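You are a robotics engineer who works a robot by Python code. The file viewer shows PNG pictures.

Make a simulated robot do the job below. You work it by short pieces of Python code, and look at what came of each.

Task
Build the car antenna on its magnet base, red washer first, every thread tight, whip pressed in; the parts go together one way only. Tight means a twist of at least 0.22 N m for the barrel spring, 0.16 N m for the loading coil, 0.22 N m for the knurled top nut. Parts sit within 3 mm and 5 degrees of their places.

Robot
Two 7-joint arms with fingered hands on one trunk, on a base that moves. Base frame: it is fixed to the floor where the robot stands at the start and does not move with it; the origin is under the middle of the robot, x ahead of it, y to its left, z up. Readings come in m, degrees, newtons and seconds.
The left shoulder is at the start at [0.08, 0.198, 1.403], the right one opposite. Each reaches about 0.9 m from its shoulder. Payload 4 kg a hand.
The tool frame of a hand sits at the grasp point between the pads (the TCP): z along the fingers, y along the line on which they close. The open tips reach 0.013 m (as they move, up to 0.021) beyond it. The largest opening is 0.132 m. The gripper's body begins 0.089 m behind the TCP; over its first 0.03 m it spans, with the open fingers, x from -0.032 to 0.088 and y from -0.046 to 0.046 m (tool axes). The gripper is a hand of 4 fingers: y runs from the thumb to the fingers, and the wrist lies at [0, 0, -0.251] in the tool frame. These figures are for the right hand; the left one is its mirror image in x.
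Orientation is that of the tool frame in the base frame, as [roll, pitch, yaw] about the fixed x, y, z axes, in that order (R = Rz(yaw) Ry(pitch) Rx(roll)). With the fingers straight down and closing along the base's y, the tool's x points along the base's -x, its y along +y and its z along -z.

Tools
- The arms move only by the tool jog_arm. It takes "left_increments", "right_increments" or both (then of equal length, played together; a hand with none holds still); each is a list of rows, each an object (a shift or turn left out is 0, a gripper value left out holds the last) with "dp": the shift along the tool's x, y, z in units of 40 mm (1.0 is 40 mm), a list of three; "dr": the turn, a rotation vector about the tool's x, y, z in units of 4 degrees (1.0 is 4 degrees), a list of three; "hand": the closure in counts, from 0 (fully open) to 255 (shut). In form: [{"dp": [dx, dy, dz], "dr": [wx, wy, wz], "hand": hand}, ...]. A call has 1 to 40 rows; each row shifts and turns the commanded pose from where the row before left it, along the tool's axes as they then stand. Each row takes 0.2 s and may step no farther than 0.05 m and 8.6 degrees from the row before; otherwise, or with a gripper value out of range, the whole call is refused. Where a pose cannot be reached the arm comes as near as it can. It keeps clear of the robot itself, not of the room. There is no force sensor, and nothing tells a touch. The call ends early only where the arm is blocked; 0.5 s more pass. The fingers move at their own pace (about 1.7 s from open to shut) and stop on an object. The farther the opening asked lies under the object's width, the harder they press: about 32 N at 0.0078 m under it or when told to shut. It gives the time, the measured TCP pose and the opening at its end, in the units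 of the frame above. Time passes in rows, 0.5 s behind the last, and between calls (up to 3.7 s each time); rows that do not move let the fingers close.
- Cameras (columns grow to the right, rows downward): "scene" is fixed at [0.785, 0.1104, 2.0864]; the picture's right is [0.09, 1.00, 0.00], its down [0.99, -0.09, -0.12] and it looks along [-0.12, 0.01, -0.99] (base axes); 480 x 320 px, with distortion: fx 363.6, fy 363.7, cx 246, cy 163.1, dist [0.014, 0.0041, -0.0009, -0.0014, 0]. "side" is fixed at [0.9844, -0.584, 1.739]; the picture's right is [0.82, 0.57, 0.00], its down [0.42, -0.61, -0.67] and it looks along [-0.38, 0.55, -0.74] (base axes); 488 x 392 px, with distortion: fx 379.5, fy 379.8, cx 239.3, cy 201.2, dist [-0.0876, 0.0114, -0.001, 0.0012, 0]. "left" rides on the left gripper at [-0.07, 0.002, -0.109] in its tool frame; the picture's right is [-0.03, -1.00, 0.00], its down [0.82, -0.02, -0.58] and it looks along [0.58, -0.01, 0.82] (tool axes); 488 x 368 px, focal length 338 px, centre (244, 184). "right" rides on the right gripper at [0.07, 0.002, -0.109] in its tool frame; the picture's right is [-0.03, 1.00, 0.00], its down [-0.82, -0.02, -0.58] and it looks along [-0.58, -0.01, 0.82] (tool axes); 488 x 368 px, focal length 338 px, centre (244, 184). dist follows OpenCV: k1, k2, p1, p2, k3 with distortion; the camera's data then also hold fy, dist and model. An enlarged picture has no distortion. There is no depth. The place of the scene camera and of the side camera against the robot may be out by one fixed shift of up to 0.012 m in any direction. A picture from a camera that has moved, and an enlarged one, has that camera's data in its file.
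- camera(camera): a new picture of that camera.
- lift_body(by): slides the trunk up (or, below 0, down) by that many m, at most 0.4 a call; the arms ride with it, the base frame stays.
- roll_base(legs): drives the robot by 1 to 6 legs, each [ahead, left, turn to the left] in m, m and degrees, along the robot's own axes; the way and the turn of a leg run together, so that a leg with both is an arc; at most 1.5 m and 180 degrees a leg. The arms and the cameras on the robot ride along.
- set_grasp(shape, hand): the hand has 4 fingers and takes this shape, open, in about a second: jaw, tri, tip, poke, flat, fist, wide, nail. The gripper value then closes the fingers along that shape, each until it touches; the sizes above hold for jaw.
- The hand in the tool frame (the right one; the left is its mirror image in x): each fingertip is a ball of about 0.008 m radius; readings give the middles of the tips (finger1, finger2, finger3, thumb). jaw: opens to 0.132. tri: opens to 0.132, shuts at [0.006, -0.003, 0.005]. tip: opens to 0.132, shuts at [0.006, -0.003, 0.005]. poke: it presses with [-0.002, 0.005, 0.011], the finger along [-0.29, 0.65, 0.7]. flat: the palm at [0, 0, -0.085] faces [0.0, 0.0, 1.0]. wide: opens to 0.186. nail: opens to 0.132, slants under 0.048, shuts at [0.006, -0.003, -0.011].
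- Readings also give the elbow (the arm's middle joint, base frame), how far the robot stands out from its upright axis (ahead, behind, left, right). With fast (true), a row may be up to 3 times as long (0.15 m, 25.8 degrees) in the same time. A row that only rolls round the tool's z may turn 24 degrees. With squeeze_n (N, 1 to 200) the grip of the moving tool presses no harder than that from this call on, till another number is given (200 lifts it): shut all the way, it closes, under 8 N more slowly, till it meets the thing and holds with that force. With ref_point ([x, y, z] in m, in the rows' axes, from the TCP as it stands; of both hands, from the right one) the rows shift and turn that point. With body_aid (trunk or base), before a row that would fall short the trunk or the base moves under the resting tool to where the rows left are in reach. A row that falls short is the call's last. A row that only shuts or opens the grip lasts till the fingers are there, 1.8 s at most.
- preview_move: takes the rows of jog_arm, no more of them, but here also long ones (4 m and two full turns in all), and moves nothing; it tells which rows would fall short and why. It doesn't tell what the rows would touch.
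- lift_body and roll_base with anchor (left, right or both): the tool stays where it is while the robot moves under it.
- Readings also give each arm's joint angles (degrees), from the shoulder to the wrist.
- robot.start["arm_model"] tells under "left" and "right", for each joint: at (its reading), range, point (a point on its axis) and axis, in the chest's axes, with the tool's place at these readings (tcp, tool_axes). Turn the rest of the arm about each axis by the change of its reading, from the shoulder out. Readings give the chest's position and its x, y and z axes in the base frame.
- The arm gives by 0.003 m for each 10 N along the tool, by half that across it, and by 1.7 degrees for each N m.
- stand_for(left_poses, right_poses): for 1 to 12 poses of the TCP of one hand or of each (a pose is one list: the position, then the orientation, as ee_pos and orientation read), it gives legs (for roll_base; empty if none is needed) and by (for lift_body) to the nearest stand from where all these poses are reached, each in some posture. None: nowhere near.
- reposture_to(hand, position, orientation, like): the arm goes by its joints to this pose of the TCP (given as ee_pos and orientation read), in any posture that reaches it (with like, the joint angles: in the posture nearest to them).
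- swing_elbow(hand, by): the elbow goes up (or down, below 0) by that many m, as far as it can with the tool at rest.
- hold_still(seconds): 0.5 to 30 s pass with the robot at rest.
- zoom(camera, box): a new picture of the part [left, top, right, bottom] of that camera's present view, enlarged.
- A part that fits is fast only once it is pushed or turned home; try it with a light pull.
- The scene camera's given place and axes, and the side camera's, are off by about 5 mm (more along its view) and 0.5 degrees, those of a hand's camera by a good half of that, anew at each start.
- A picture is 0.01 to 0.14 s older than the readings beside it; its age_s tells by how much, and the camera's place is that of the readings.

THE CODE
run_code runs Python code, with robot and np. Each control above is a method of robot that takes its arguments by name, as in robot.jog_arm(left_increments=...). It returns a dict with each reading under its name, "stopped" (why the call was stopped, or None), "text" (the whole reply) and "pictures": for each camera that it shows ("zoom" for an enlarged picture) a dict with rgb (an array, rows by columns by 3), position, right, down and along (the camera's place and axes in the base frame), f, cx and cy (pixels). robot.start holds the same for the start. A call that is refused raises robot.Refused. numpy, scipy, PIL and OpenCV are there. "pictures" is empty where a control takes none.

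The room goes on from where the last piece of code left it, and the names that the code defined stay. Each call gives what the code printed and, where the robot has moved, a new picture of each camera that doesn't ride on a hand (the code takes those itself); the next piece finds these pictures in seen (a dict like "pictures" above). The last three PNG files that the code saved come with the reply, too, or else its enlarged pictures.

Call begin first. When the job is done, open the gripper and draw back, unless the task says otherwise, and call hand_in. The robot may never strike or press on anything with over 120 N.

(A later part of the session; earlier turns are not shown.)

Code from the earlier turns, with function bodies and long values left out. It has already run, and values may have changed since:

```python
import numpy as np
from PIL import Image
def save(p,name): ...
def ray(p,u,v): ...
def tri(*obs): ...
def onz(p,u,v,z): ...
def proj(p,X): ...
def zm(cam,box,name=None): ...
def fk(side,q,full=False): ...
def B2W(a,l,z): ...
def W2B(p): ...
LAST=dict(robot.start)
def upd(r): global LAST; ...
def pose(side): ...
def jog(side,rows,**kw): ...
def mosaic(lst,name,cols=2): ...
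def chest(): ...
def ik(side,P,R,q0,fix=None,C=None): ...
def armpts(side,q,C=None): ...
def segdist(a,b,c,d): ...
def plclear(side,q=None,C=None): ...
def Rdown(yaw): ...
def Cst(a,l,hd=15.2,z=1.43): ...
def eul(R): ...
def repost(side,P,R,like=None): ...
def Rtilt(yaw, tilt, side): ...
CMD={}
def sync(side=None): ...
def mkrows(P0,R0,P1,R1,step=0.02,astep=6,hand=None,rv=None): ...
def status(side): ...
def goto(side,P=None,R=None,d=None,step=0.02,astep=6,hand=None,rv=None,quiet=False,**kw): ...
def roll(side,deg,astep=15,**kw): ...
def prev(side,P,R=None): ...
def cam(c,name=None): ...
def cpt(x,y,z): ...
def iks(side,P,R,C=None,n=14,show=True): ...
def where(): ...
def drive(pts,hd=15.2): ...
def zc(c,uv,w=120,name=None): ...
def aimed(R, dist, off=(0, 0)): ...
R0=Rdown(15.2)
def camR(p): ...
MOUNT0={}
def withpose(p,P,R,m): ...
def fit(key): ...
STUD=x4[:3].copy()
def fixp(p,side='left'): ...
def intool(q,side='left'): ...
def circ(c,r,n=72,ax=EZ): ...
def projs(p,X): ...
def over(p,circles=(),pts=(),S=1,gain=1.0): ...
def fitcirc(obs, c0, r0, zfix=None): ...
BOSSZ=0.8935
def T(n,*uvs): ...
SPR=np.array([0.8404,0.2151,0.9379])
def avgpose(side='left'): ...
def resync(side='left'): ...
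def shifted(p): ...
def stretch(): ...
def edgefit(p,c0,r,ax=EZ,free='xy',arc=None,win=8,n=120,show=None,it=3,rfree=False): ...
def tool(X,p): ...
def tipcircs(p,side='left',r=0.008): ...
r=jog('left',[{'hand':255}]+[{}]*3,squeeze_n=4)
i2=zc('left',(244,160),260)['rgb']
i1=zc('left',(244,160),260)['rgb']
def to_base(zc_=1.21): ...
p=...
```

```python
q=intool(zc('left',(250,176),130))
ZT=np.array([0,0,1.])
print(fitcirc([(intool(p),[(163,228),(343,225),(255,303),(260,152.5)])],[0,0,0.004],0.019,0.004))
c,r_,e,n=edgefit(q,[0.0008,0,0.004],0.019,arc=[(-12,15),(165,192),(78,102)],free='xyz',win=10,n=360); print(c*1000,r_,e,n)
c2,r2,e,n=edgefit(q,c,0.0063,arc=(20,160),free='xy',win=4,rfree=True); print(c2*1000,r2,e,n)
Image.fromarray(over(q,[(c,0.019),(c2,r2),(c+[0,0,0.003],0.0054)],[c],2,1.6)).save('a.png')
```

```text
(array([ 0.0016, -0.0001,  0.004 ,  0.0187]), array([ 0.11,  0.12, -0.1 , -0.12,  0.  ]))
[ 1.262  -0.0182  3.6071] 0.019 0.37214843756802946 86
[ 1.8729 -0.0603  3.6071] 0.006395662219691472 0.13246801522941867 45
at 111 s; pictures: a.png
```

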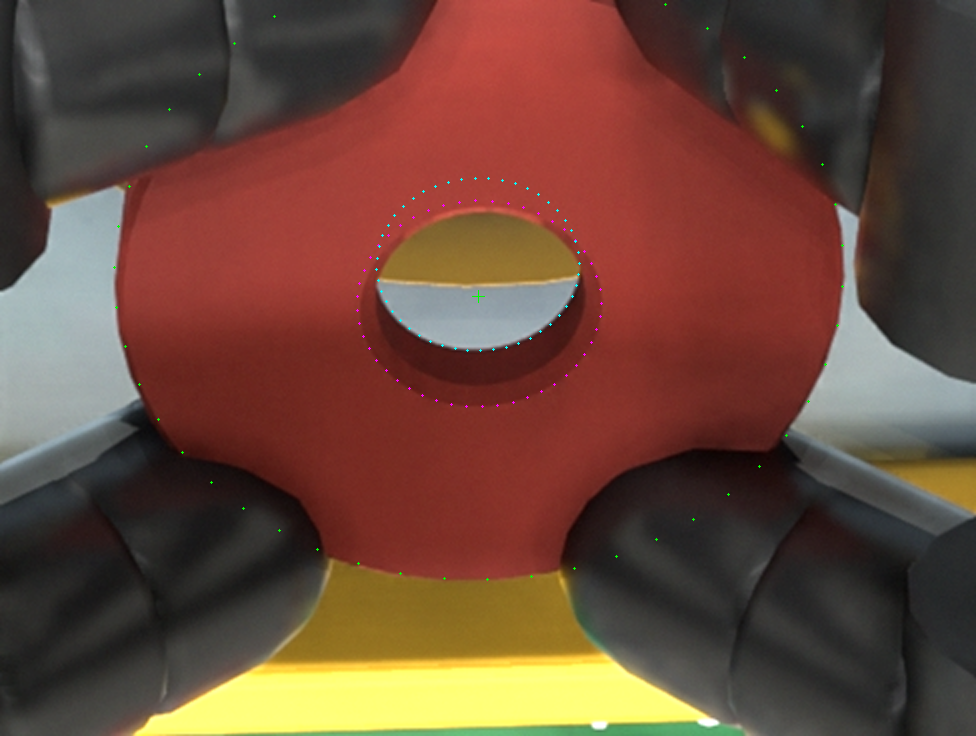

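```python
OFF=np.array([0.0017,0,0.0075])   # washer's lower centre in the tool frame
resync()
def place(Xbottom,off,R=None,**kw):
    R=CMD['left'][1] if R is None else R
    return goto('left',np.array(Xbottom)-R@off,R,**kw)
place(STUD+[0,0,0.012],OFF,R0,step=0.012)
resync(); place(STUD+[0,0,0.002],OFF,R0,step=0.005)
q=fixp(zc('left',(250,176),130)); P,R=q['avg']; print('stud in tool',tool(STUD,q)*1000)
Image.fromarray(over(q,[(STUD,0.004),(STUD-[0,0,0.001],0.005)],[],2,1.6)).save('a.png')
zm('side',[160,290,210,335],'b.png')
```

```text
left t 111.9 P [ 0.6397 -0.3333  0.9301] B [ 0.5299 -0.4894  0.9301] ori [179.5, -0.1, 15.4] err mm [ 0.7  0.2 -1.2] deg [-0.46 -0.23  0.2 ] w 0.0132 q [-6.9, 10.2, 44.8, 38.6, 142.8, 114.2, 59.9] plc 0.184 chest z 1.4331
left t 113.6 P [ 0.6387 -0.3338  0.9198] B [ 0.5288 -0.4896  0.9198] ori [180.0, -0.1, 14.9] err mm [-0.3 -0.3 -1.5] deg [ 0.03 -0.1  -0.3 ] w 0.0132 q [-7.2, 10.4, 43.2, 38.6, 143.3, 112.2, 60.7] plc 0.187 chest z 1.433
stud in tool [ 1.6779 -0.798   8.5785]
at 114 s; pictures: scene, side, a.png, b.png
```

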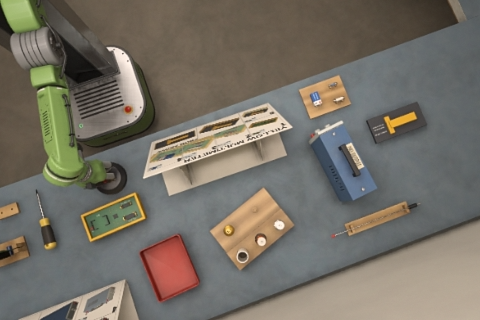

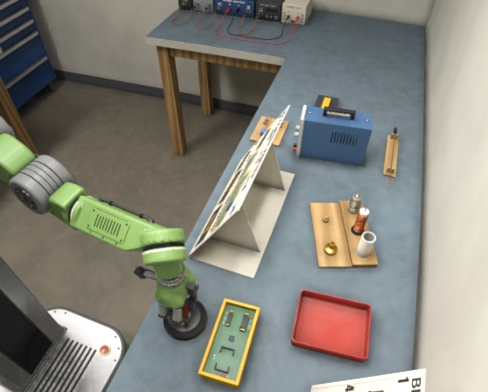

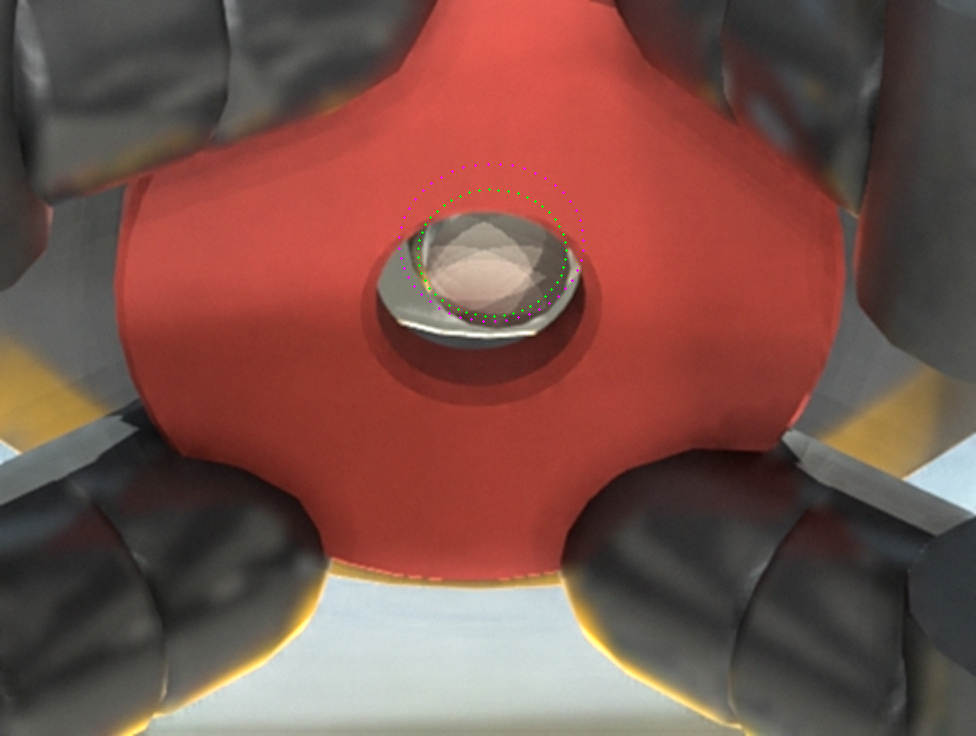

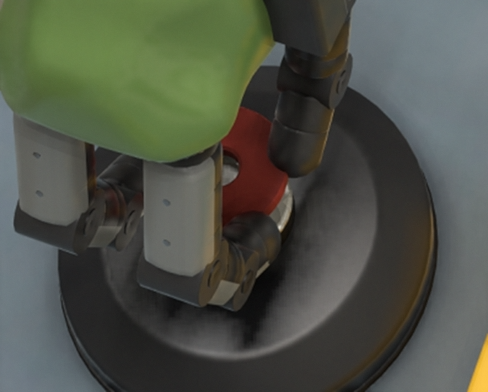

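```python
def tmove(x=0,y=0,z=0,side='left',**kw): return goto(side,d=CMD[side][1]@np.array([x,y,z])*1e-3,**kw)
tmove(0.2,-1.0,0)
i1=zc('left',(250,176),130)['rgb']
tmove(0,0,6,step=0.002)
i2=zc('left',(250,176),130)['rgb']
mosaic([i1,i2],'a.png')
```

```text
left t 114.3 P [ 0.6382 -0.3318  0.9211] B [ 0.5289 -0.4875  0.9211] ori [180.0, -0.1, 14.9] err mm [-0.7  0.7 -0.2] deg [ 0.03 -0.1  -0.3 ] w 0.0132 q [-7.0, 10.6, 43.2, 38.5, 143.3, 112.2, 60.5] plc 0.185 chest z 1.433
left t 115.4 P [ 0.6394 -0.3338  0.9147] B [ 0.5295 -0.4898  0.9147] ori [180.0, -0.1, 14.9] err mm [ 0.5 -1.3 -0.6] deg [ 0.03 -0.1  -0.3 ] w 0.0132 q [-7.1, 11.1, 41.9, 38.3, 144.0, 110.9, 61.3] plc 0.186 chest z 1.433
at 115 s; pictures: scene, side, a.png
```

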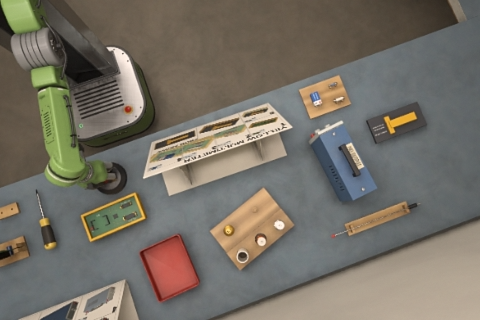

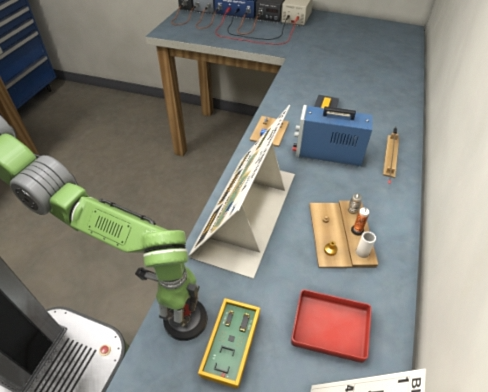

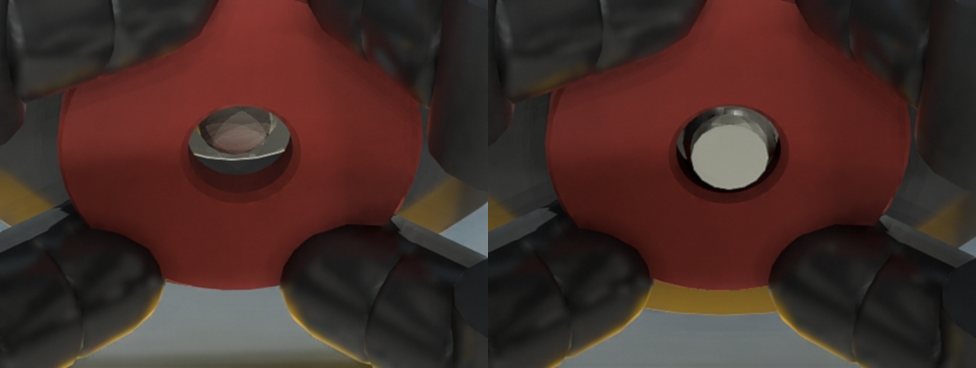

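```python
tmove(0,0,11,step=0.003)
i1=zc('left',(250,176),200)['rgb']
jog('left',[{'hand':130}]); jog('left',[{}]*2)
i2=zc('left',(250,176),200)['rgb']
tmove(0,0,-40,step=0.015)
q=fixp(zc('left',proj(fixp(cam('left')),STUD-[0,0,0.012]),130))
c,r_,e,n=edgefit(q,[STUD[0],STUD[1],BOSSZ+0.003],0.019,arc=(-20,200),free='xyz',win=12); print(c,r_,e,n)
mosaic([i1,i2,over(q,[(c,r_),(STUD,0.004)]),zm('side',[160,290,210,335])['rgb']],'a.png')
```

```text
left t 116.7 P [ 0.6393 -0.3332  0.905 ] B [ 0.5296 -0.4892  0.905 ] ori [180.0, -0.1, 14.9] err mm [ 0.4 -0.7  0.7] deg [ 0.03 -0.1  -0.3 ] w 0.0132 q [-7.0, 12.0, 39.9, 37.9, 145.1, 108.7, 62.3] plc 0.185 chest z 1.433
left t 119.7 P [ 0.6385 -0.3329  0.9442] B [ 0.5289 -0.4887  0.9442] ori [180.0, -0.2, 14.9] err mm [-0.4 -0.4 -0.1] deg [ 0.05 -0.19 -0.3 ] w 0.0642 q [-7.0, 9.3, 46.4, 39.6, 140.9, 116.7, 58.1] plc 0.185 chest z 1.433
[ 0.6396 -0.3335  0.8994] 0.019 0.06966312222940835 76
at 120 s; pictures: scene, side, a.png
```

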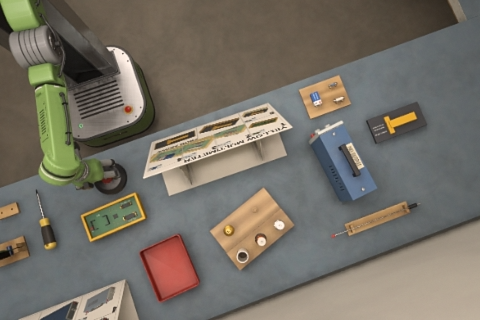

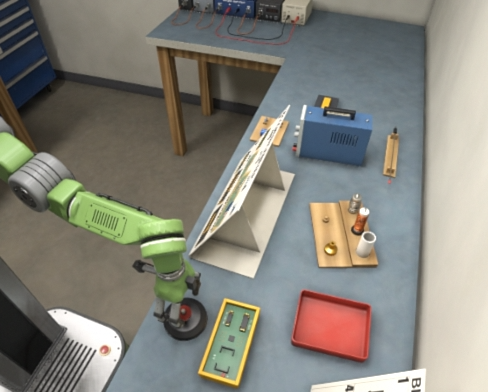

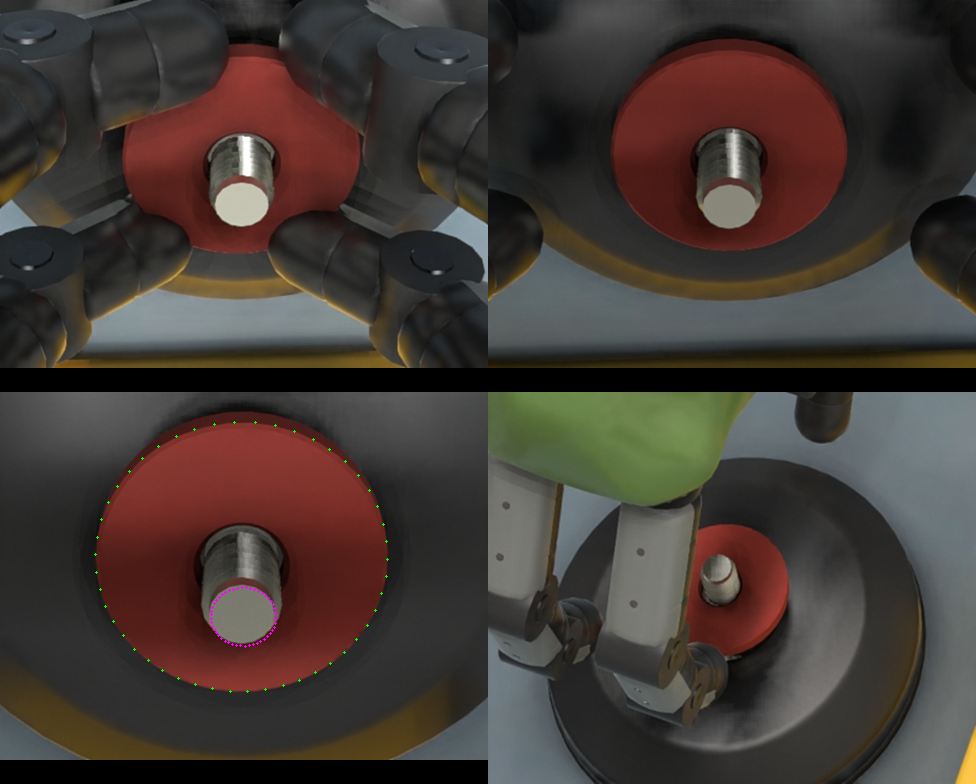

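```python
resync(); goto('left',[STUD[0],STUD[1],1.08],R0,step=0.03)
ims=[]
for sh in ['tri','tip','nail']:
    r=upd(robot.set_grasp(shape=sh,hand='left')); print(sh,0,r['left_width'],r['left_fingertips'])
    for h in [150,200,255]:
        r=jog('left',[{'hand':h}],squeeze_n=10); print(sh,h,r['left_width'],r['left_fingertips'])
        if h>150: ims.append(cam('left')['rgb'])
r=upd(robot.set_grasp(shape='jaw',hand='left'))
mosaic(ims,'a.png',2)
```

```text
left t 121.3 P [ 0.6404 -0.3333  1.08  ] B [ 0.5306 -0.4895  1.08  ] ori [-179.9, 0.0, 15.3] err mm [-0.2 -0.2  0. ] deg [0.1  0.03 0.1 ] w 0.0642 q [-7.2, 8.9, 68.5, 31.9, 125.4, 140.8, 43.3] plc 0.233 chest z 1.433
tri 0 0.1272 [[-0.0174, 0.0732, 0.0054], [0.018, 0.0742, 0.0052], [0.0174, -0.073, 0.0058], [-0.0182, -0.0742, 0.0054]]
tri 150 0.051 [[-0.0183, 0.0316, 0.0053], [0.0177, 0.032, 0.0058], [0.0178, -0.0322, 0.0045], [-0.0185, -0.0358, 0.005]]
tri 200 0.0268 [[-0.0178, 0.0215, 0.0054], [0.0183, 0.0225, 0.0048], [0.0183, -0.0226, 0.0048], [-0.0177, -0.022, 0.0055]]
tri 255 0.0001 [[-0.0177, 0.0069, 0.0062], [0.0172, 0.0071, 0.0047], [0.0184, -0.0064, 0.0048], [-0.0185, -0.0054, 0.0061]]
tip 0 0.1246 [[-0.0183, 0.0709, 0.0076], [0.018, 0.0708, 0.0067], [0.0176, -0.0671, 0.0075], [-0.0176, -0.0706, 0.0066]]
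tip 150 0.0519 [[-0.017, 0.0325, 0.0051], [0.0174, 0.0328, 0.0044], [0.0181, -0.0327, 0.0054], [-0.0183, -0.0349, 0.0051]]
tip 200 0.0291 [[-0.0187, 0.021, 0.0042], [0.0176, 0.0208, 0.0045], [0.0176, -0.0205, 0.0048], [-0.018, -0.0222, 0.0054]]
tip 255 0.0001 [[-0.0178, 0.0049, 0.0062], [0.0184, 0.0074, 0.0049], [0.0178, -0.0056, 0.0061], [-0.0185, -0.0068, 0.0051]]
nail 0 0.1206 [[-0.018, 0.0678, 0.0069], [0.0186, 0.0702, 0.0072], [0.0177, -0.0688, 0.0075], [-0.019, -0.0701, 0.0058]]
nail 150 0.0546 [[-0.0177, 0.0354, -0.0071], [0.0181, 0.0348, -0.0076], [0.0181, -0.0348, -0.0071], [-0.0174, -0.0355, -0.0061]]
nail 200 0.0303 [[-0.0184, 0.0218, -0.0116], [0.018, 0.0218, -0.0111], [0.0182, -0.0211, -0.0106], [-0.0181, -0.0239, -0.0111]]
nail 255 0.0001 [[-0.0175, 0.0063, -0.0097], [0.0183, 0.0056, -0.0098], [0.0178, -0.0072, -0.0106], [-0.0185, -0.006, -0.0097]]
at 140 s; pictures: scene, side, a.png
```

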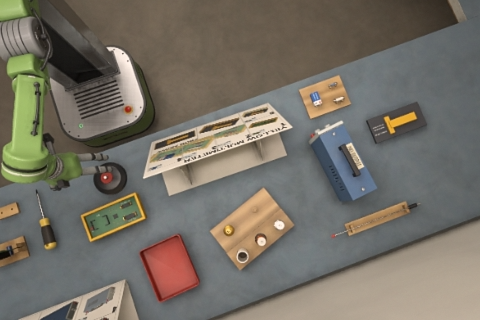

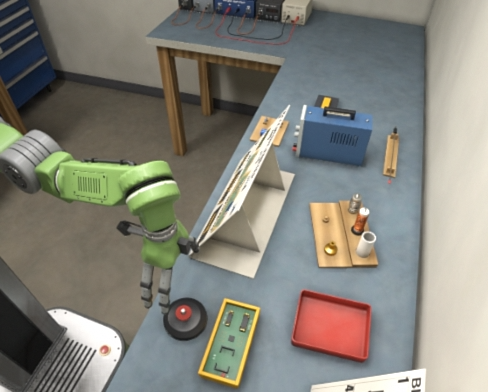

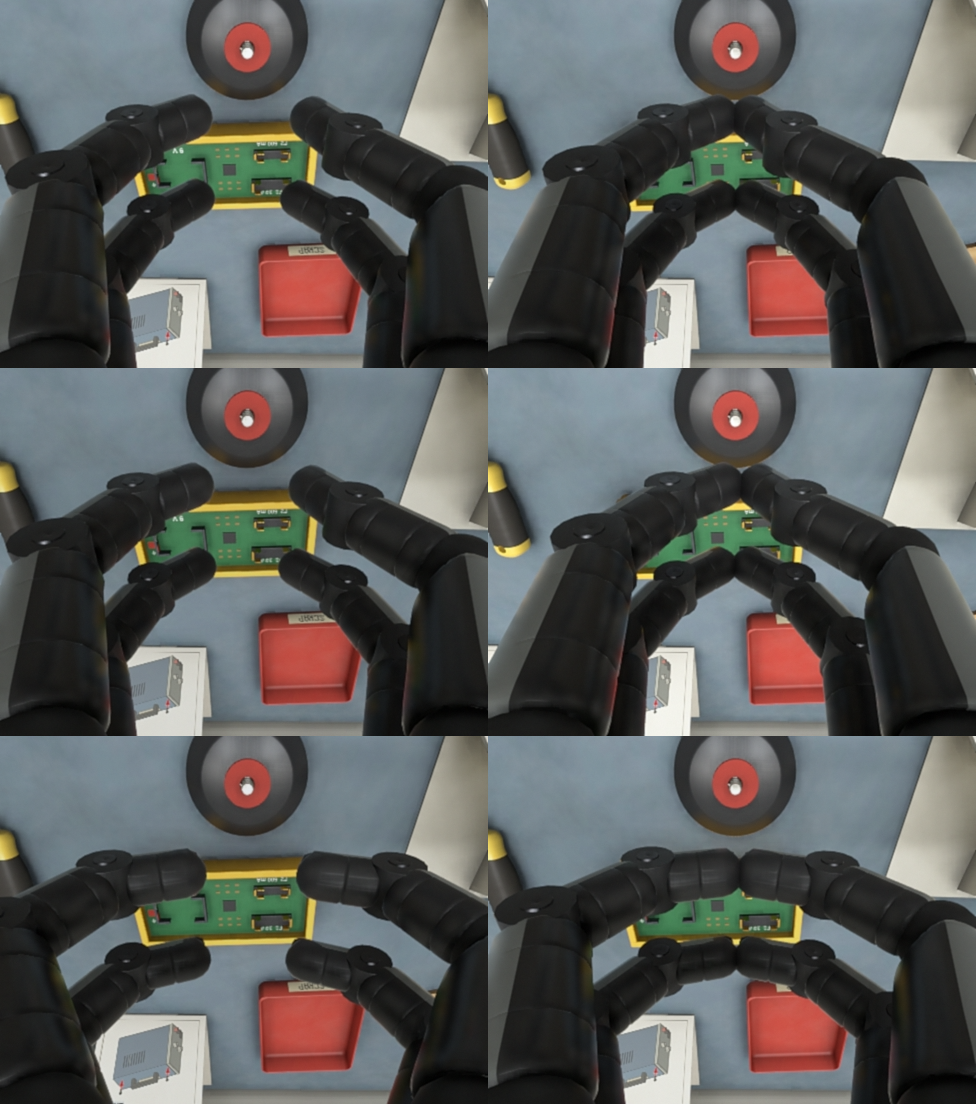

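```python
def to_board(a,l):
    resync()
    ok=goto('left',cpt(0.59,0.13,max(1.15,CMD['left'][0][2])),step=0.03,quiet=True)
    ok=ok and goto('left',cpt(0.62,0.16,1.24),step=0.03,quiet=True)
    ok=ok and drive([(a,l)])
    if ok: resync()
    return ok
RS=Rdown(-56.2)
jog('left',[{'hand':140}])
if to_board(0.256,-0.40):
    goto('left',[SPR[0],SPR[1],1.2],RS,step=0.03)
    goto('left',[SPR[0],SPR[1],0.99],RS,step=0.03)
    p=fixp(zc('left',proj(fixp(cam('left')),SPR-[0,0,0.02]),160))
    Image.fromarray(over(p,[(SPR,0.014),(SPR+[0,0,0.0134],0.0032)],[],2,1.3)).save('a.png')
```

```text
at [ 0.259 -0.398 14.537] [0.3503, -0.3197, 14.4] t 147.4
STOPPED: stopped in row 12 (right hand): the arm was blocked (arm near the robot's body); the commanded pose is now the measured one
time_s: 150.2
left_ee_pos: [0.8495, 0.1834, 1.2092]
left_orientation: [179.7, -0.1, -46.0]
left_width: 0.0596
left_shape: jaw
left_fingertips: [[-0.0178, 0.0377, 0.0045], [0.0183, 0.037, 0.0056], [0.018, -0.037, 0.0052], [-0.0174, -0.0377, 0.0046]]
left_joint angles: [17.2, 39.6, 66.3, 7.4, 118.4, 149.9, -49.5]
left_elbow: [0.5985, 0.0285, 1.3739]
right_ee_pos: [0.9507, -0.4419, 1.349]
right_orientation: [179.6, -74.9, 15.3]
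right_width: 0.1315
right_shape: jaw
right_fingertips: [[0.0186, 0.0742, 0.0047], [-0.0181, 0.0742, 0.0053], [-0.0188, -0.0738, 0.0049], [0.018, -0.074, 0.0047]]
right_joint angles: [18.0, -42.5, 82.6, 102.2, 42.5, -81.9, 101.5]
right_elbow: [0.4969, -0.4937, 1.1926]
left joints allow a turn about the tool's z of: [120.0, -230.0]
trunk travel left (down, up): [-0.833, 0.007]
robot x, y, heading: [0.3502, -0.3197, 14.4]
stands out: [0.684, 0.275, 0.447, 0.353]
chest position: [0.3527, -0.3186, 1.4235]
chest axes: [[0.968, 0.2509, -0.0022], [-0.2509, 0.968, 0.0001], [0.0021, 0.0004, 1.0]]
stopped in row 12 (right hand): the arm was blocked (arm near the robot's body); the commanded pose is now the measured one
left t 150.2 P [0.8495 0.1834 1.2092] B [ 0.8679 -0.0457  1.2092] ori [179.7, -0.1, -46.0] err mm [0. 0. 0.] deg [0. 0. 0.] w 0.0596 q [17.2, 39.6, 66.3, 7.4, 118.4, 149.9, -49.5] plc 0.237 chest z 1.4235
STOPPED: stopped in row 1 (right hand): the arm was blocked (arm near the robot's body); the commanded pose is now the measured one
time_s: 150.7
left_ee_pos: [0.8488, 0.1836, 1.21]
left_orientation: [179.5, 0.0, -46.0]
left_width: 0.0596
left_shape: jaw
left_fingertips: [[-0.0178, 0.0377, 0.0045], [0.0183, 0.037, 0.0056], [0.018, -0.037, 0.0052], [-0.0174, -0.0377, 0.0046]]
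left_joint angles: [17.2, 39.6, 66.3, 7.4, 118.3, 149.9, -49.4]
left_elbow: [0.5954, 0.028, 1.3749]
right_ee_pos: [0.9506, -0.4405, 1.3477]
right_orientation: [179.5, -74.9, 15.5]
right_width: 0.1315
right_shape: jaw
right_fingertips: [[0.0186, 0.0742, 0.0047], [-0.0181, 0.0742, 0.0053], [-0.0188, -0.0738, 0.0049], [0.018, -0.074, 0.0047]]
right_joint angles: [18.0, -42.4, 82.6, 102.2, 42.5, -82.0, 101.5]
right_elbow: [0.4969, -0.4937, 1.1926]
left joints allow a turn about the tool's z of: [120.0, -230.0]
trunk travel left (down, up): [-0.834, 0.006]
robot x, y, heading: [0.3502, -0.3198, 14.4]
stands out: [0.684, 0.275, 0.448, 0.352]
chest position: [0.3527, -0.3182, 1.4235]
chest axes: [[0.968, 0.2509, -0.0023], [-0.2509, 0.968, -0.0007], [0.002, 0.0013, 1.0]]
stopped in row 1 (right hand): the arm was blocked (arm near the robot's body); the commanded pose is now the measured one
left t 150.7 P [0.8488 0.1836 1.21  ] B [ 0.8672 -0.0454  1.21  ] ori [179.5, 0.0, -46.0] err mm [0. 0. 0.] deg [0. 0. 0.] w 0.0596 q [17.2, 39.6, 66.3, 7.4, 118.3, 149.9, -49.4] plc 0.237 chest z 1.4235
at 151 s; pictures: scene, side, a.png
```

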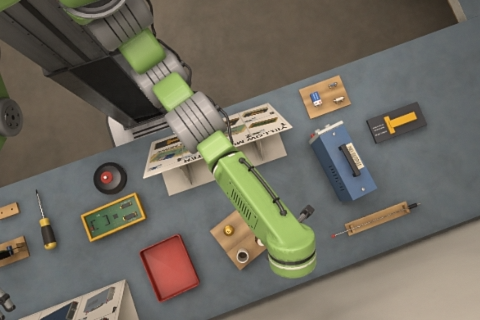

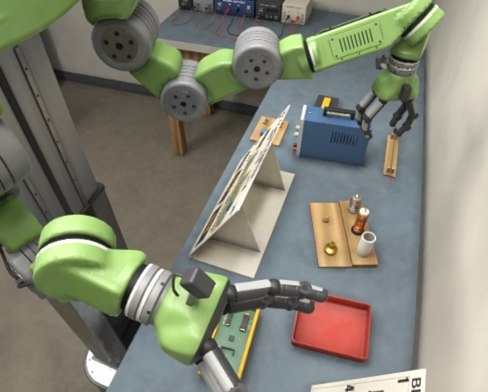

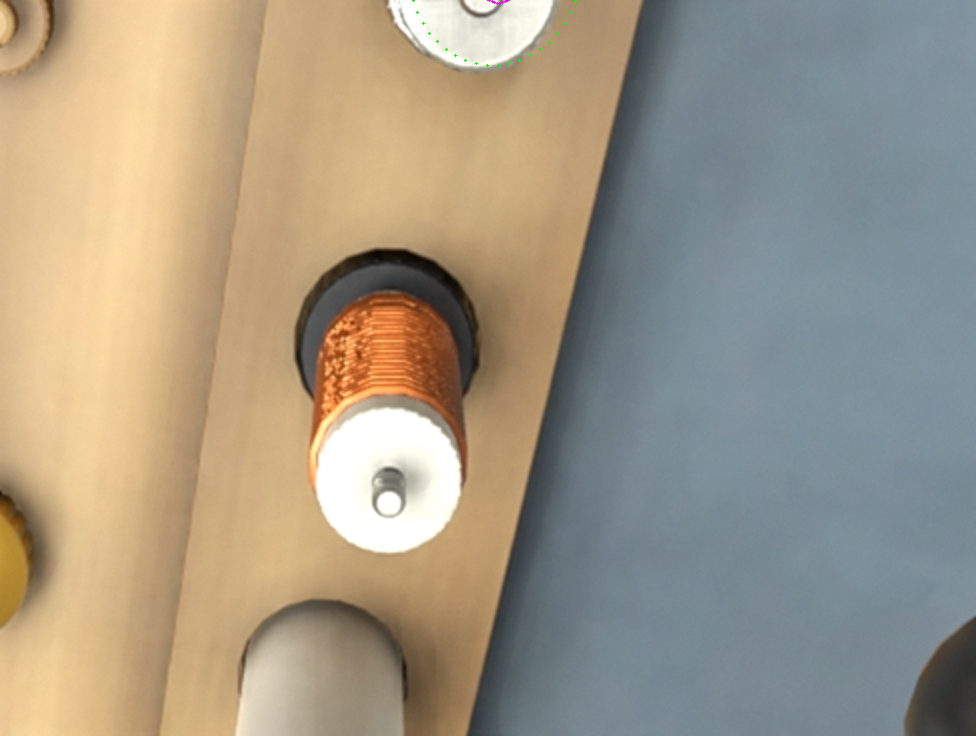

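```python
sync()
goto('right',cpt(0.60,-0.30,1.28),Rtilt(15.2,72,'right'),step=0.02)
```

```text
STOPPED: stopped in row 1 (right hand): the arm was blocked (arm near the robot's body); the commanded pose is now the measured one
time_s: 151.2
left_ee_pos: [0.849, 0.1832, 1.2101]
left_orientation: [179.8, 0.0, -46.0]
left_width: 0.0596
left_shape: jaw
left_fingertips: [[-0.0178, 0.0377, 0.0045], [0.0183, 0.037, 0.0056], [0.018, -0.037, 0.0052], [-0.0174, -0.0377, 0.0046]]
left_joint angles: [17.2, 39.6, 66.3, 7.4, 118.3, 149.9, -49.4]
left_elbow: [0.5954, 0.028, 1.3749]
right_ee_pos: [0.9507, -0.441, 1.3475]
right_orientation: [179.6, -74.9, 15.4]
right_width: 0.1315
right_shape: jaw
right_fingertips: [[0.0186, 0.0742, 0.0047], [-0.0181, 0.0742, 0.0053], [-0.0188, -0.0738, 0.0049], [0.018, -0.074, 0.0047]]
right_joint angles: [18.0, -42.4, 82.6, 102.2, 42.5, -82.0, 101.5]
right_elbow: [0.5011, -0.4919, 1.1941]
right joints allow a turn about the tool's z of: [0.0, -290.0]
trunk travel left (down, up): [-0.834, 0.006]
robot x, y, heading: [0.3502, -0.3198, 14.4]
stands out: [0.684, 0.275, 0.448, 0.352]
chest position: [0.3528, -0.3186, 1.4235]
chest axes: [[0.968, 0.2509, -0.0023], [-0.2509, 0.968, -0.0004], [0.0021, 0.001, 1.0]]
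stopped in row 1 (right hand): the arm was blocked (arm near the robot's body); the commanded pose is now the measured one
right t 151.2 P [ 0.9507 -0.441   1.3475] B [ 0.8018 -0.6748  1.3475] ori [179.6, -74.9, 15.4] err mm [0. 0. 0.] deg [0. 0. 0.] w 0.1315 q [18.0, -42.4, 82.6, 102.2, 42.5, -82.0, 101.5] plc 0.378 chest z 1.4235
at 151 s; pictures: scene, side
```

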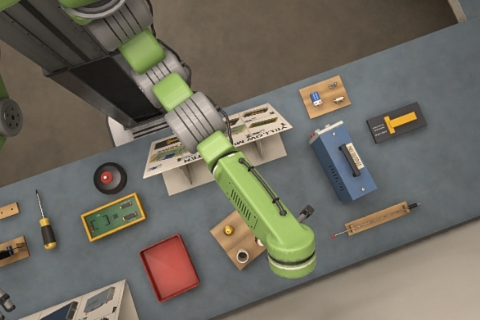

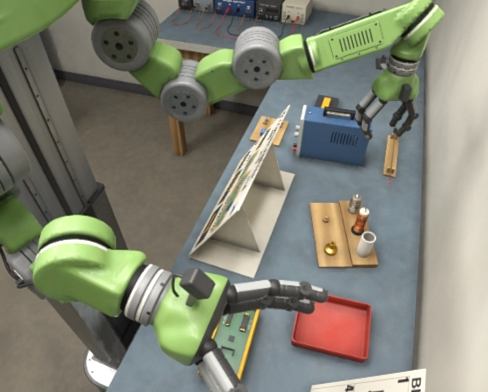

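```python
Pr=cpt(0.62,-0.25,1.29); Rr=Rtilt(15.2,72,'right')
q,e=ik('right',Pr,Rr,[10,-15,40,110,30,-75,100],[(1,-12,0.01)]); print(q,e)
try:
    r=repost('right',Pr,Rr,q)
except robot.Refused as ex: print('refused',ex)
sync(); status('right'); status('left')
```

```text
[ 10.3259 -12.      48.8783 105.9784  35.5734 -84.7729 107.5826] 9.539314644553346e-13
right t 153.3 P [ 1.0163 -0.405   1.2889] B [ 0.8746 -0.6573  1.2889] ori [-179.8, -72.2, 14.6] err mm [0. 0. 0.] deg [0. 0. 0.] w 0.1315 q [10.4, -27.8, 75.8, 88.9, 33.2, -77.2, 103.7] plc 0.34 chest z 1.4029
left t 153.3 P [0.849  0.1832 1.2102] B [ 0.8673 -0.0458  1.2102] ori [179.8, 0.0, -46.0] err mm [0. 0. 0.] deg [0. 0. 0.] w 0.0596 q [17.2, 42.8, 67.2, 4.0, 116.7, 151.8, -51.0] plc 0.225 chest z 1.4029
at 153 s; pictures: scene, side
```

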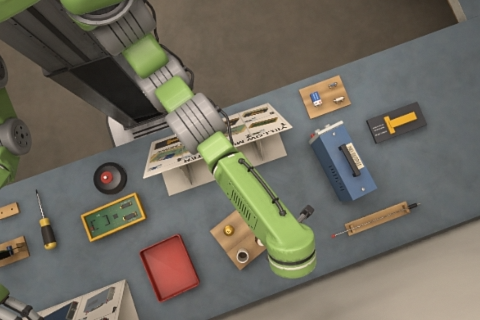

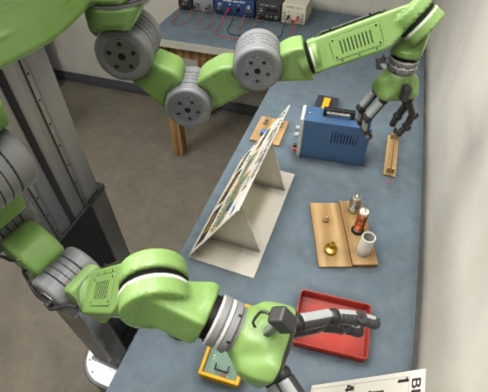

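```python
def stretch():
    up=1.433-LAST['chest position'][2]
    if up>0.004:
        r=upd(robot.lift_body(by=float(up),anchor='both'))
    if LAST['left_joint angles'][3]>8:
        r=upd(robot.swing_elbow(hand='left',by=0.04))
    status('left')
r=upd(robot.lift_body(by=0.03,anchor='both')); resync(); sync('right'); status('right')
ok=goto('left',[SPR[0],SPR[1],1.19],RS,step=0.03)
ok=ok and goto('left',[SPR[0],SPR[1],0.99],RS,step=0.03)
p=fixp(zc('left',proj(fixp(cam('left')),SPR-[0,0,0.02]),160))
Image.fromarray(over(p,[(SPR,0.014),(SPR+[0,0,0.0134],0.0032)],[],2,1.3)).save('a.png'); status('right')
```

```text
right t 154.3 P [ 1.0146 -0.4049  1.2895] B [ 0.8729 -0.6568  1.2895] ori [-179.7, -72.1, 14.7] err mm [0. 0. 0.] deg [0. 0. 0.] w 0.1315 q [10.4, -31.2, 76.3, 87.8, 31.9, -72.3, 101.1] plc 0.346 chest z 1.4245
left t 155.2 P [0.8419 0.2176 1.1895] B [ 0.8695 -0.0107  1.1895] ori [179.8, 0.0, -56.1] err mm [ 1.5  2.5 -0.5] deg [-0.11  0.17  0.1 ] w 0.0596 q [20.4, 40.1, 61.2, 9.9, 122.5, 144.6, -58.5] plc 0.233 chest z 1.4251
left t 157.7 P [0.8413 0.2141 0.991 ] B [ 0.868 -0.014  0.991] ori [179.8, 0.0, -56.1] err mm [ 0.9 -1.   1. ] deg [-0.11  0.17  0.1 ] w 0.0596 q [20.3, 31.0, 36.9, 28.3, 140.0, 118.5, -41.0] plc 0.112 chest z 1.4206
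right t 157.7 P [ 1.0155 -0.4055  1.2904] B [ 0.8737 -0.6576  1.2904] ori [-179.8, -72.2, 14.7] err mm [ 0.9 -0.6  0.9] deg [-0.  -0.1 -0.1] w 0.1315 q [10.4, -33.5, 80.0, 85.2, 31.6, -70.9, 100.4] plc 0.347 chest z 1.4206
at 158 s; pictures: scene, side, a.png
```

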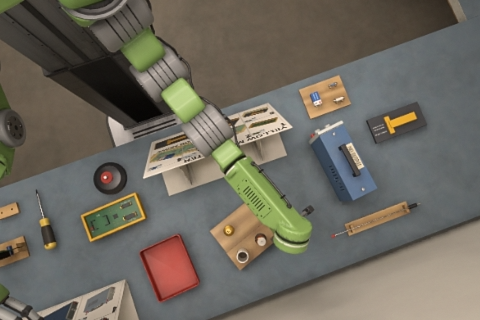

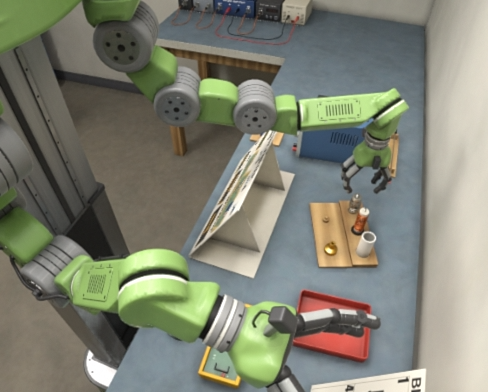

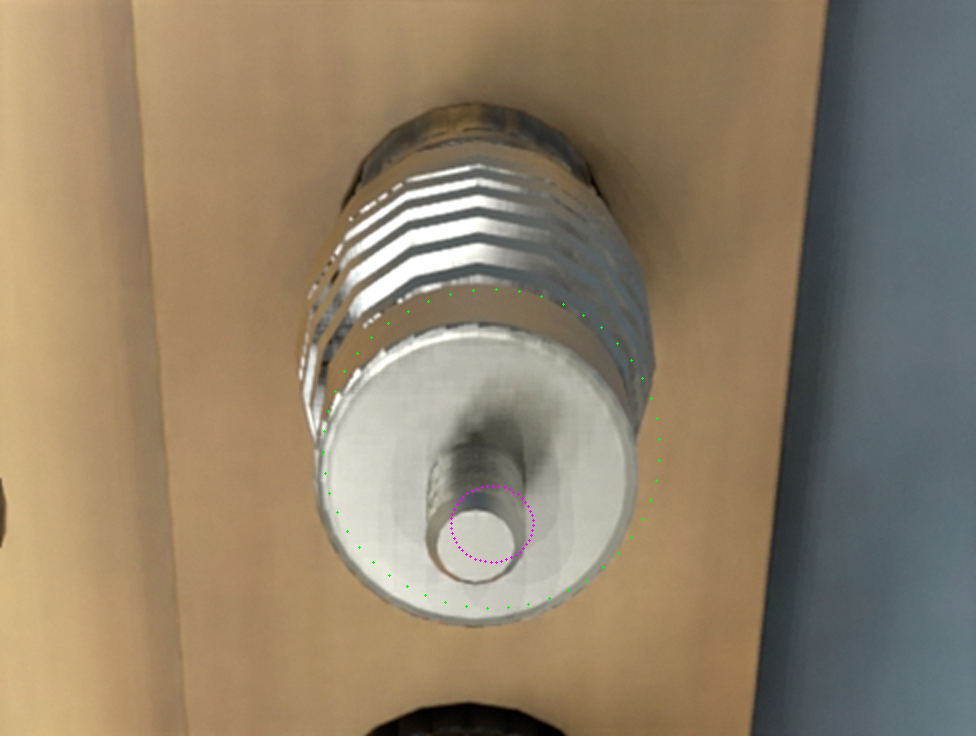

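```python
pA=p
roll('left',-100)
pB=fixp(zc('left',proj(fixp(cam('left')),SPR-[0,0,0.02]),160))
Image.fromarray(over(pB,[(SPR,0.014),(SPR+[0,0,0.0134],0.0032)],[],2,1.3)).save('a.png')
roll('left',100)
def cfit(obs,c0,r0,**kw):
    """centre from several pictures: fit each at a fixed height, then intersect the rays"""
    o=[]
    for p,arc in obs:
        c,r,e,n=edgefit(p,c0,r0,arc=arc,rfree=True,**kw); o.append((p,*proj(p,c),r/np.linalg.norm(c-p['position'])))
    X,res=tri(*[x[:3] for x in o]); return X,[round(x[3]*np.linalg.norm(X-x[0]['position']),5) for x in o],res
```

```text
left t 159.5 P [0.8419 0.2135 0.9919] B [ 0.8684 -0.0147  0.9919] ori [180.0, 0.1, 43.9] err mm [ 1.5 -1.6  1.9] deg [-0.07  0.07  0.1 ] w 0.0596 q [20.3, 34.0, 24.7, 41.6, 136.2, 125.2, 55.2] plc 0.095 chest z 1.4206
left t 161.3 P [0.8417 0.2137 0.9906] B [ 0.8683 -0.0145  0.9906] ori [179.6, -0.1, -56.4] err mm [ 1.3 -1.4  0.6] deg [-0.31  0.28 -0.2 ] w 0.0596 q [20.2, 31.5, 34.6, 30.3, 139.7, 119.1, -41.5] plc 0.111 chest z 1.4242
at 161 s; pictures: scene, side, a.png
```

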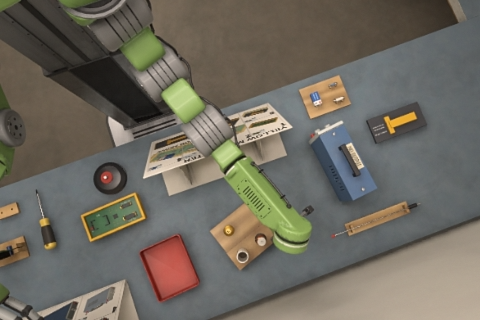

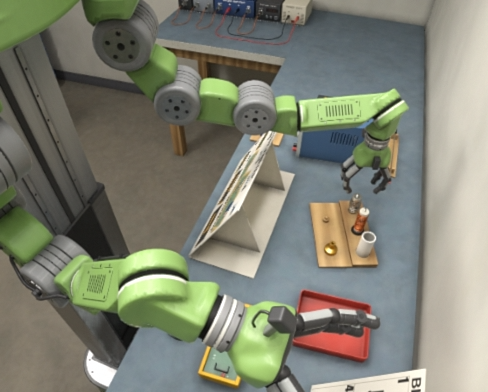

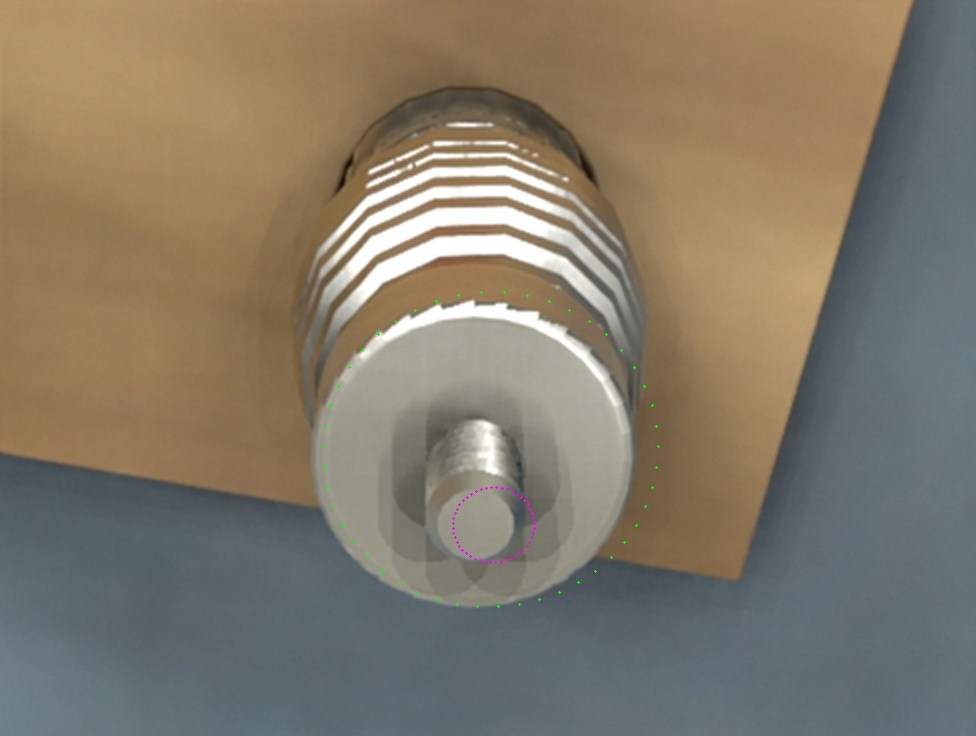

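```python
Xs,res=tri((pA,476/2,546/2),(pB,476/2,524/2)); print('stud top',Xs,res)
print(fitcirc([(pA,[(316/2,475/2),(638/2,475/2),(477/2,628/2)]),(pB,[(311/2,455/2),(635/2,455/2),(473/2,607/2)])],SPR,0.0135))
def axis_z(p,uv,xy,r=0.0):
    """height at which the pixel's ray passes the near side of a radius r about the upright axis xy"""
    o,d=ray(p,*uv); t=((np.array(xy)-o[:2])@d[:2])/(d[:2]@d[:2]); t-=r/np.linalg.norm(d[:2]); return (o+t*d)[2]
xy=Xs[:2]
print('stud root',axis_z(pA,(476/2,432/2),xy,0.004),axis_z(pB,(475/2,419/2),xy,0.004))
print('cap top near edge',axis_z(pA,(477/2,324/2),xy,0.0135),axis_z(pB,(473/2,303/2),xy,0.0135))
print('cap low',axis_z(pA,(477/2,284/2),xy,0.0135),axis_z(pB,(473/2,256/2),xy,0.0135))
print('foot',axis_z(pA,(475/2,103/2),xy,0.0155),axis_z(pB,(468/2,87/2),xy,0.0155))
pS=shifted(zm('side',[335,185,375,220]))
cs=[([xy[0],xy[1],z],r) for z,r in[(0.939,0.0135),(0.929,0.0135),(0.910,0.017),(0.8775,0.0145)]]
mosaic([over(pS,cs,[Xs],2),over(pB,cs,[Xs],2)],'a.png')
```

```text
stud top [0.8404 0.2135 0.9531] [0.0003 0.0003]
(array([0.8405, 0.2134, 0.941 , 0.0133]), array([ 0.17, -0.23, -0.32,  0.21, -0.17,  0.33]))
stud root 0.9395121254246741 0.9424802830481177
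cap top near edge 0.9409136539314262 0.942473167292221
cap low 0.9313760087673185 0.9311516595214927
foot 0.8817378964855513 0.8849340097850187
at 161 s; pictures: a.png
```

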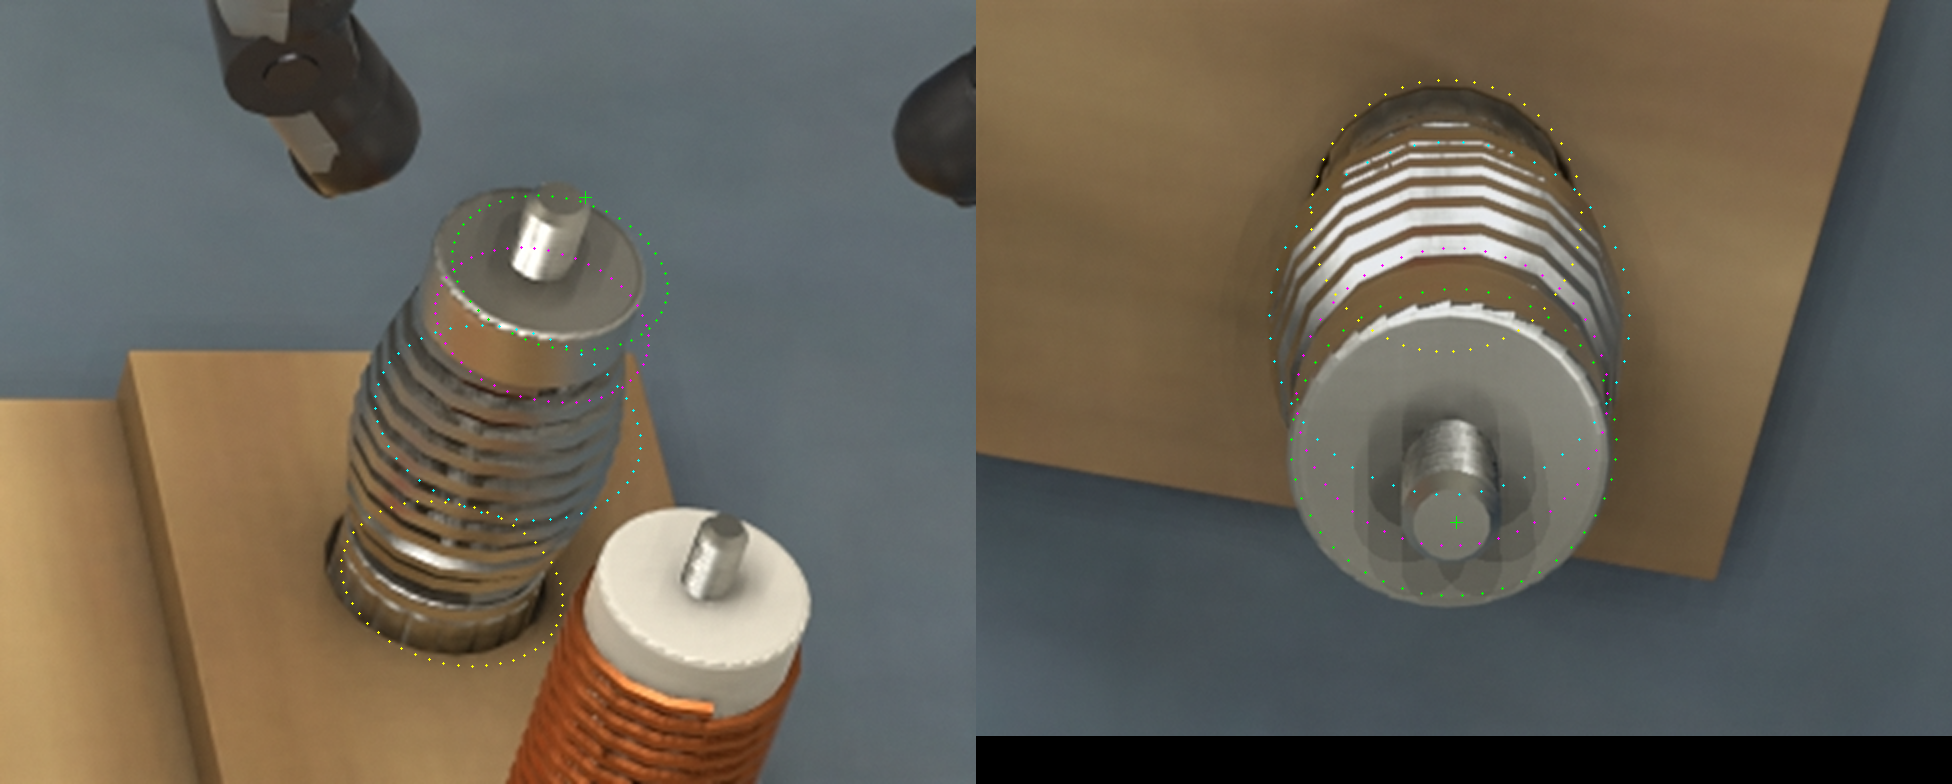

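```python
SPR=np.array([0.8404,0.2135,0.941])
def descend(xy,zs,R,lim=0.085):
    for z in zs:
        if not goto('left',[xy[0],xy[1],z],R,step=0.012,quiet=True): return False
        if plclear('left')<lim: stretch()
    status('left'); return True
resync(); stretch(); descend(SPR,[0.96,0.935,0.914],RS)
p=fixp(zc('left',(244,200),240))
c,r_,e,n=edgefit(p,SPR,0.0133,arc=(-20,200),win=16,rfree=True); print(c,r_,e,n,tool(c,p)*1000)
Image.fromarray(over(p,[(c,r_),(c+[0,0,0.012],0.003)]+tipcircs(p),[c],2,1.3)).save('a.png')
```

```text
left t 163.3 P [0.8422 0.2144 0.9915] B [ 0.869  -0.0139  0.9915] ori [179.8, 0.0, -56.1] err mm [1.3 1.  0.8] deg [ 0.1  -0.12  0.35] w 0.0596 q [20.2, 31.3, 46.7, 10.2, 145.9, 107.1, -35.0] plc 0.141 chest z 1.4326
left t 166.1 P [0.8415 0.2151 0.9147] B [ 0.8685 -0.0131  0.9147] ori [-179.8, 0.0, -56.1] err mm [1.1 1.6 0.7] deg [ 0.11 -0.17  0.1 ] w 0.0596 q [20.3, 34.8, 31.2, 15.9, 150.1, 97.9, -30.8] plc 0.094 chest z 1.4203
[0.8397 0.2145 0.941 ] 0.012978451442291943 0.4597970520208615 78 [ -1.2964   1.0838 -26.4578]
at 166 s; pictures: scene, side, a.png
```

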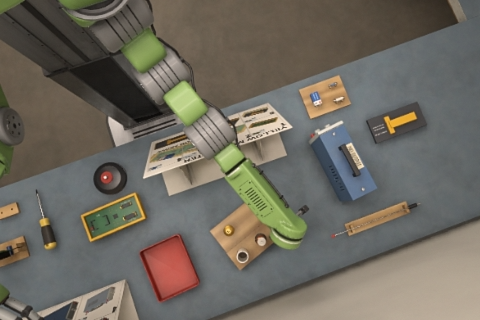

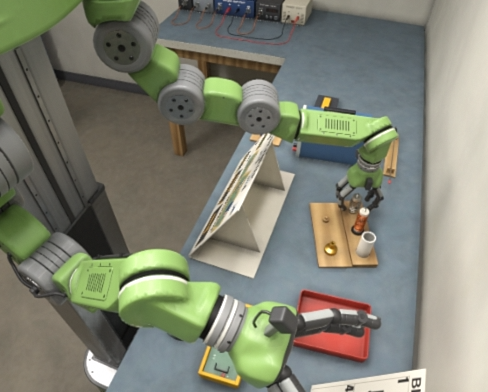

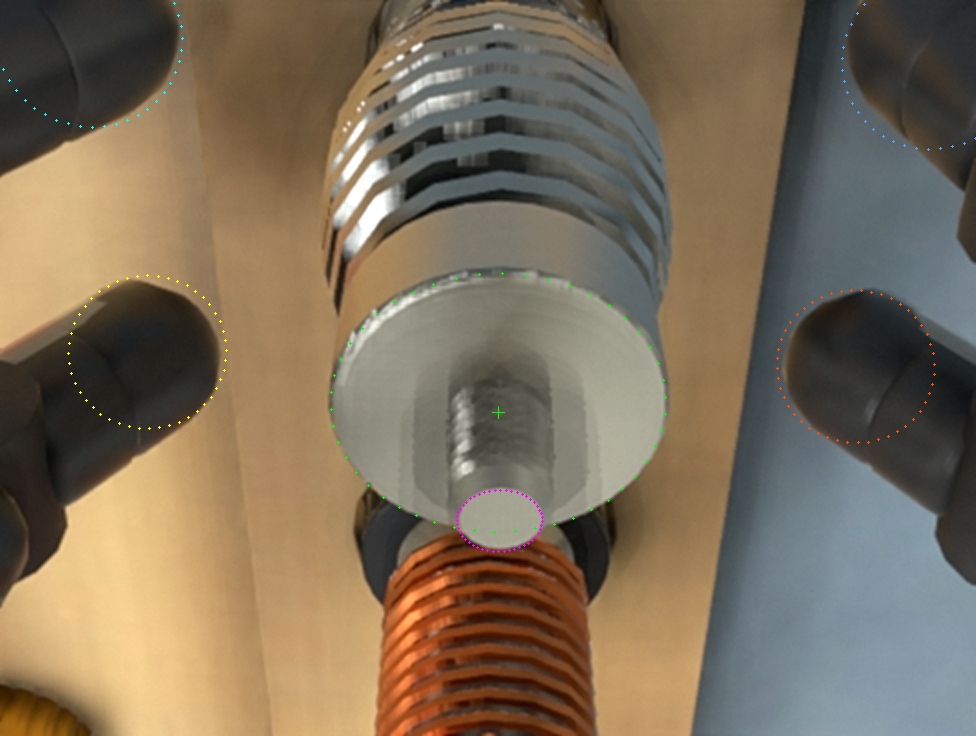

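```python
tmove(-0.4,1.0,0.5)
r=jog('left',[{'hand':255}],squeeze_n=10); r=jog('left',[{}]*3); print(r['left_width'],r['left_fingertips'])
i1=zc('left',(244,170),300)['rgb']; ZGR=avgpose()[0][2]; print(ZGR)
goto('left',d=[0,0,0.025],step=0.005); print(LAST['left_fingertips'])
i2=zc('left',(244,170),300)['rgb']
mosaic([i1,i2,zm('side',[330,170,390,225])['rgb']],'a.png',3)
```

```text
left t 166.7 P [0.8408 0.2141 0.9135] B [ 0.8675 -0.0138  0.9135] ori [-179.7, 0.1, -56.1] err mm [ 1.5  0.8 -0. ] deg [ 0.25 -0.19  0.1 ] w 0.0596 q [20.3, 34.2, 31.5, 16.9, 149.7, 98.8, -31.2] plc 0.09 chest z 1.4168
0.0112 [[-0.018, 0.0138, 0.0042], [0.0184, 0.0135, 0.0049], [0.0179, -0.0111, 0.0041], [-0.0188, -0.0116, 0.0055]]
0.9135452934674546
left t 171.1 P [0.8406 0.2162 0.9393] B [ 0.8679 -0.0118  0.9393] ori [-179.7, 0.0, -56.1] err mm [1.3 2.9 0.8] deg [ 0.17 -0.25  0.1 ] w 0.0103 q [20.4, 31.4, 37.7, 17.4, 147.4, 104.0, -33.6] plc 0.099 chest z 1.4171
[[-0.0182, 0.0124, 0.0041], [0.0176, 0.0113, 0.0034], [0.0182, -0.01, 0.0036], [-0.0196, -0.0098, 0.0042]]
at 171 s; pictures: scene, side, a.png
```

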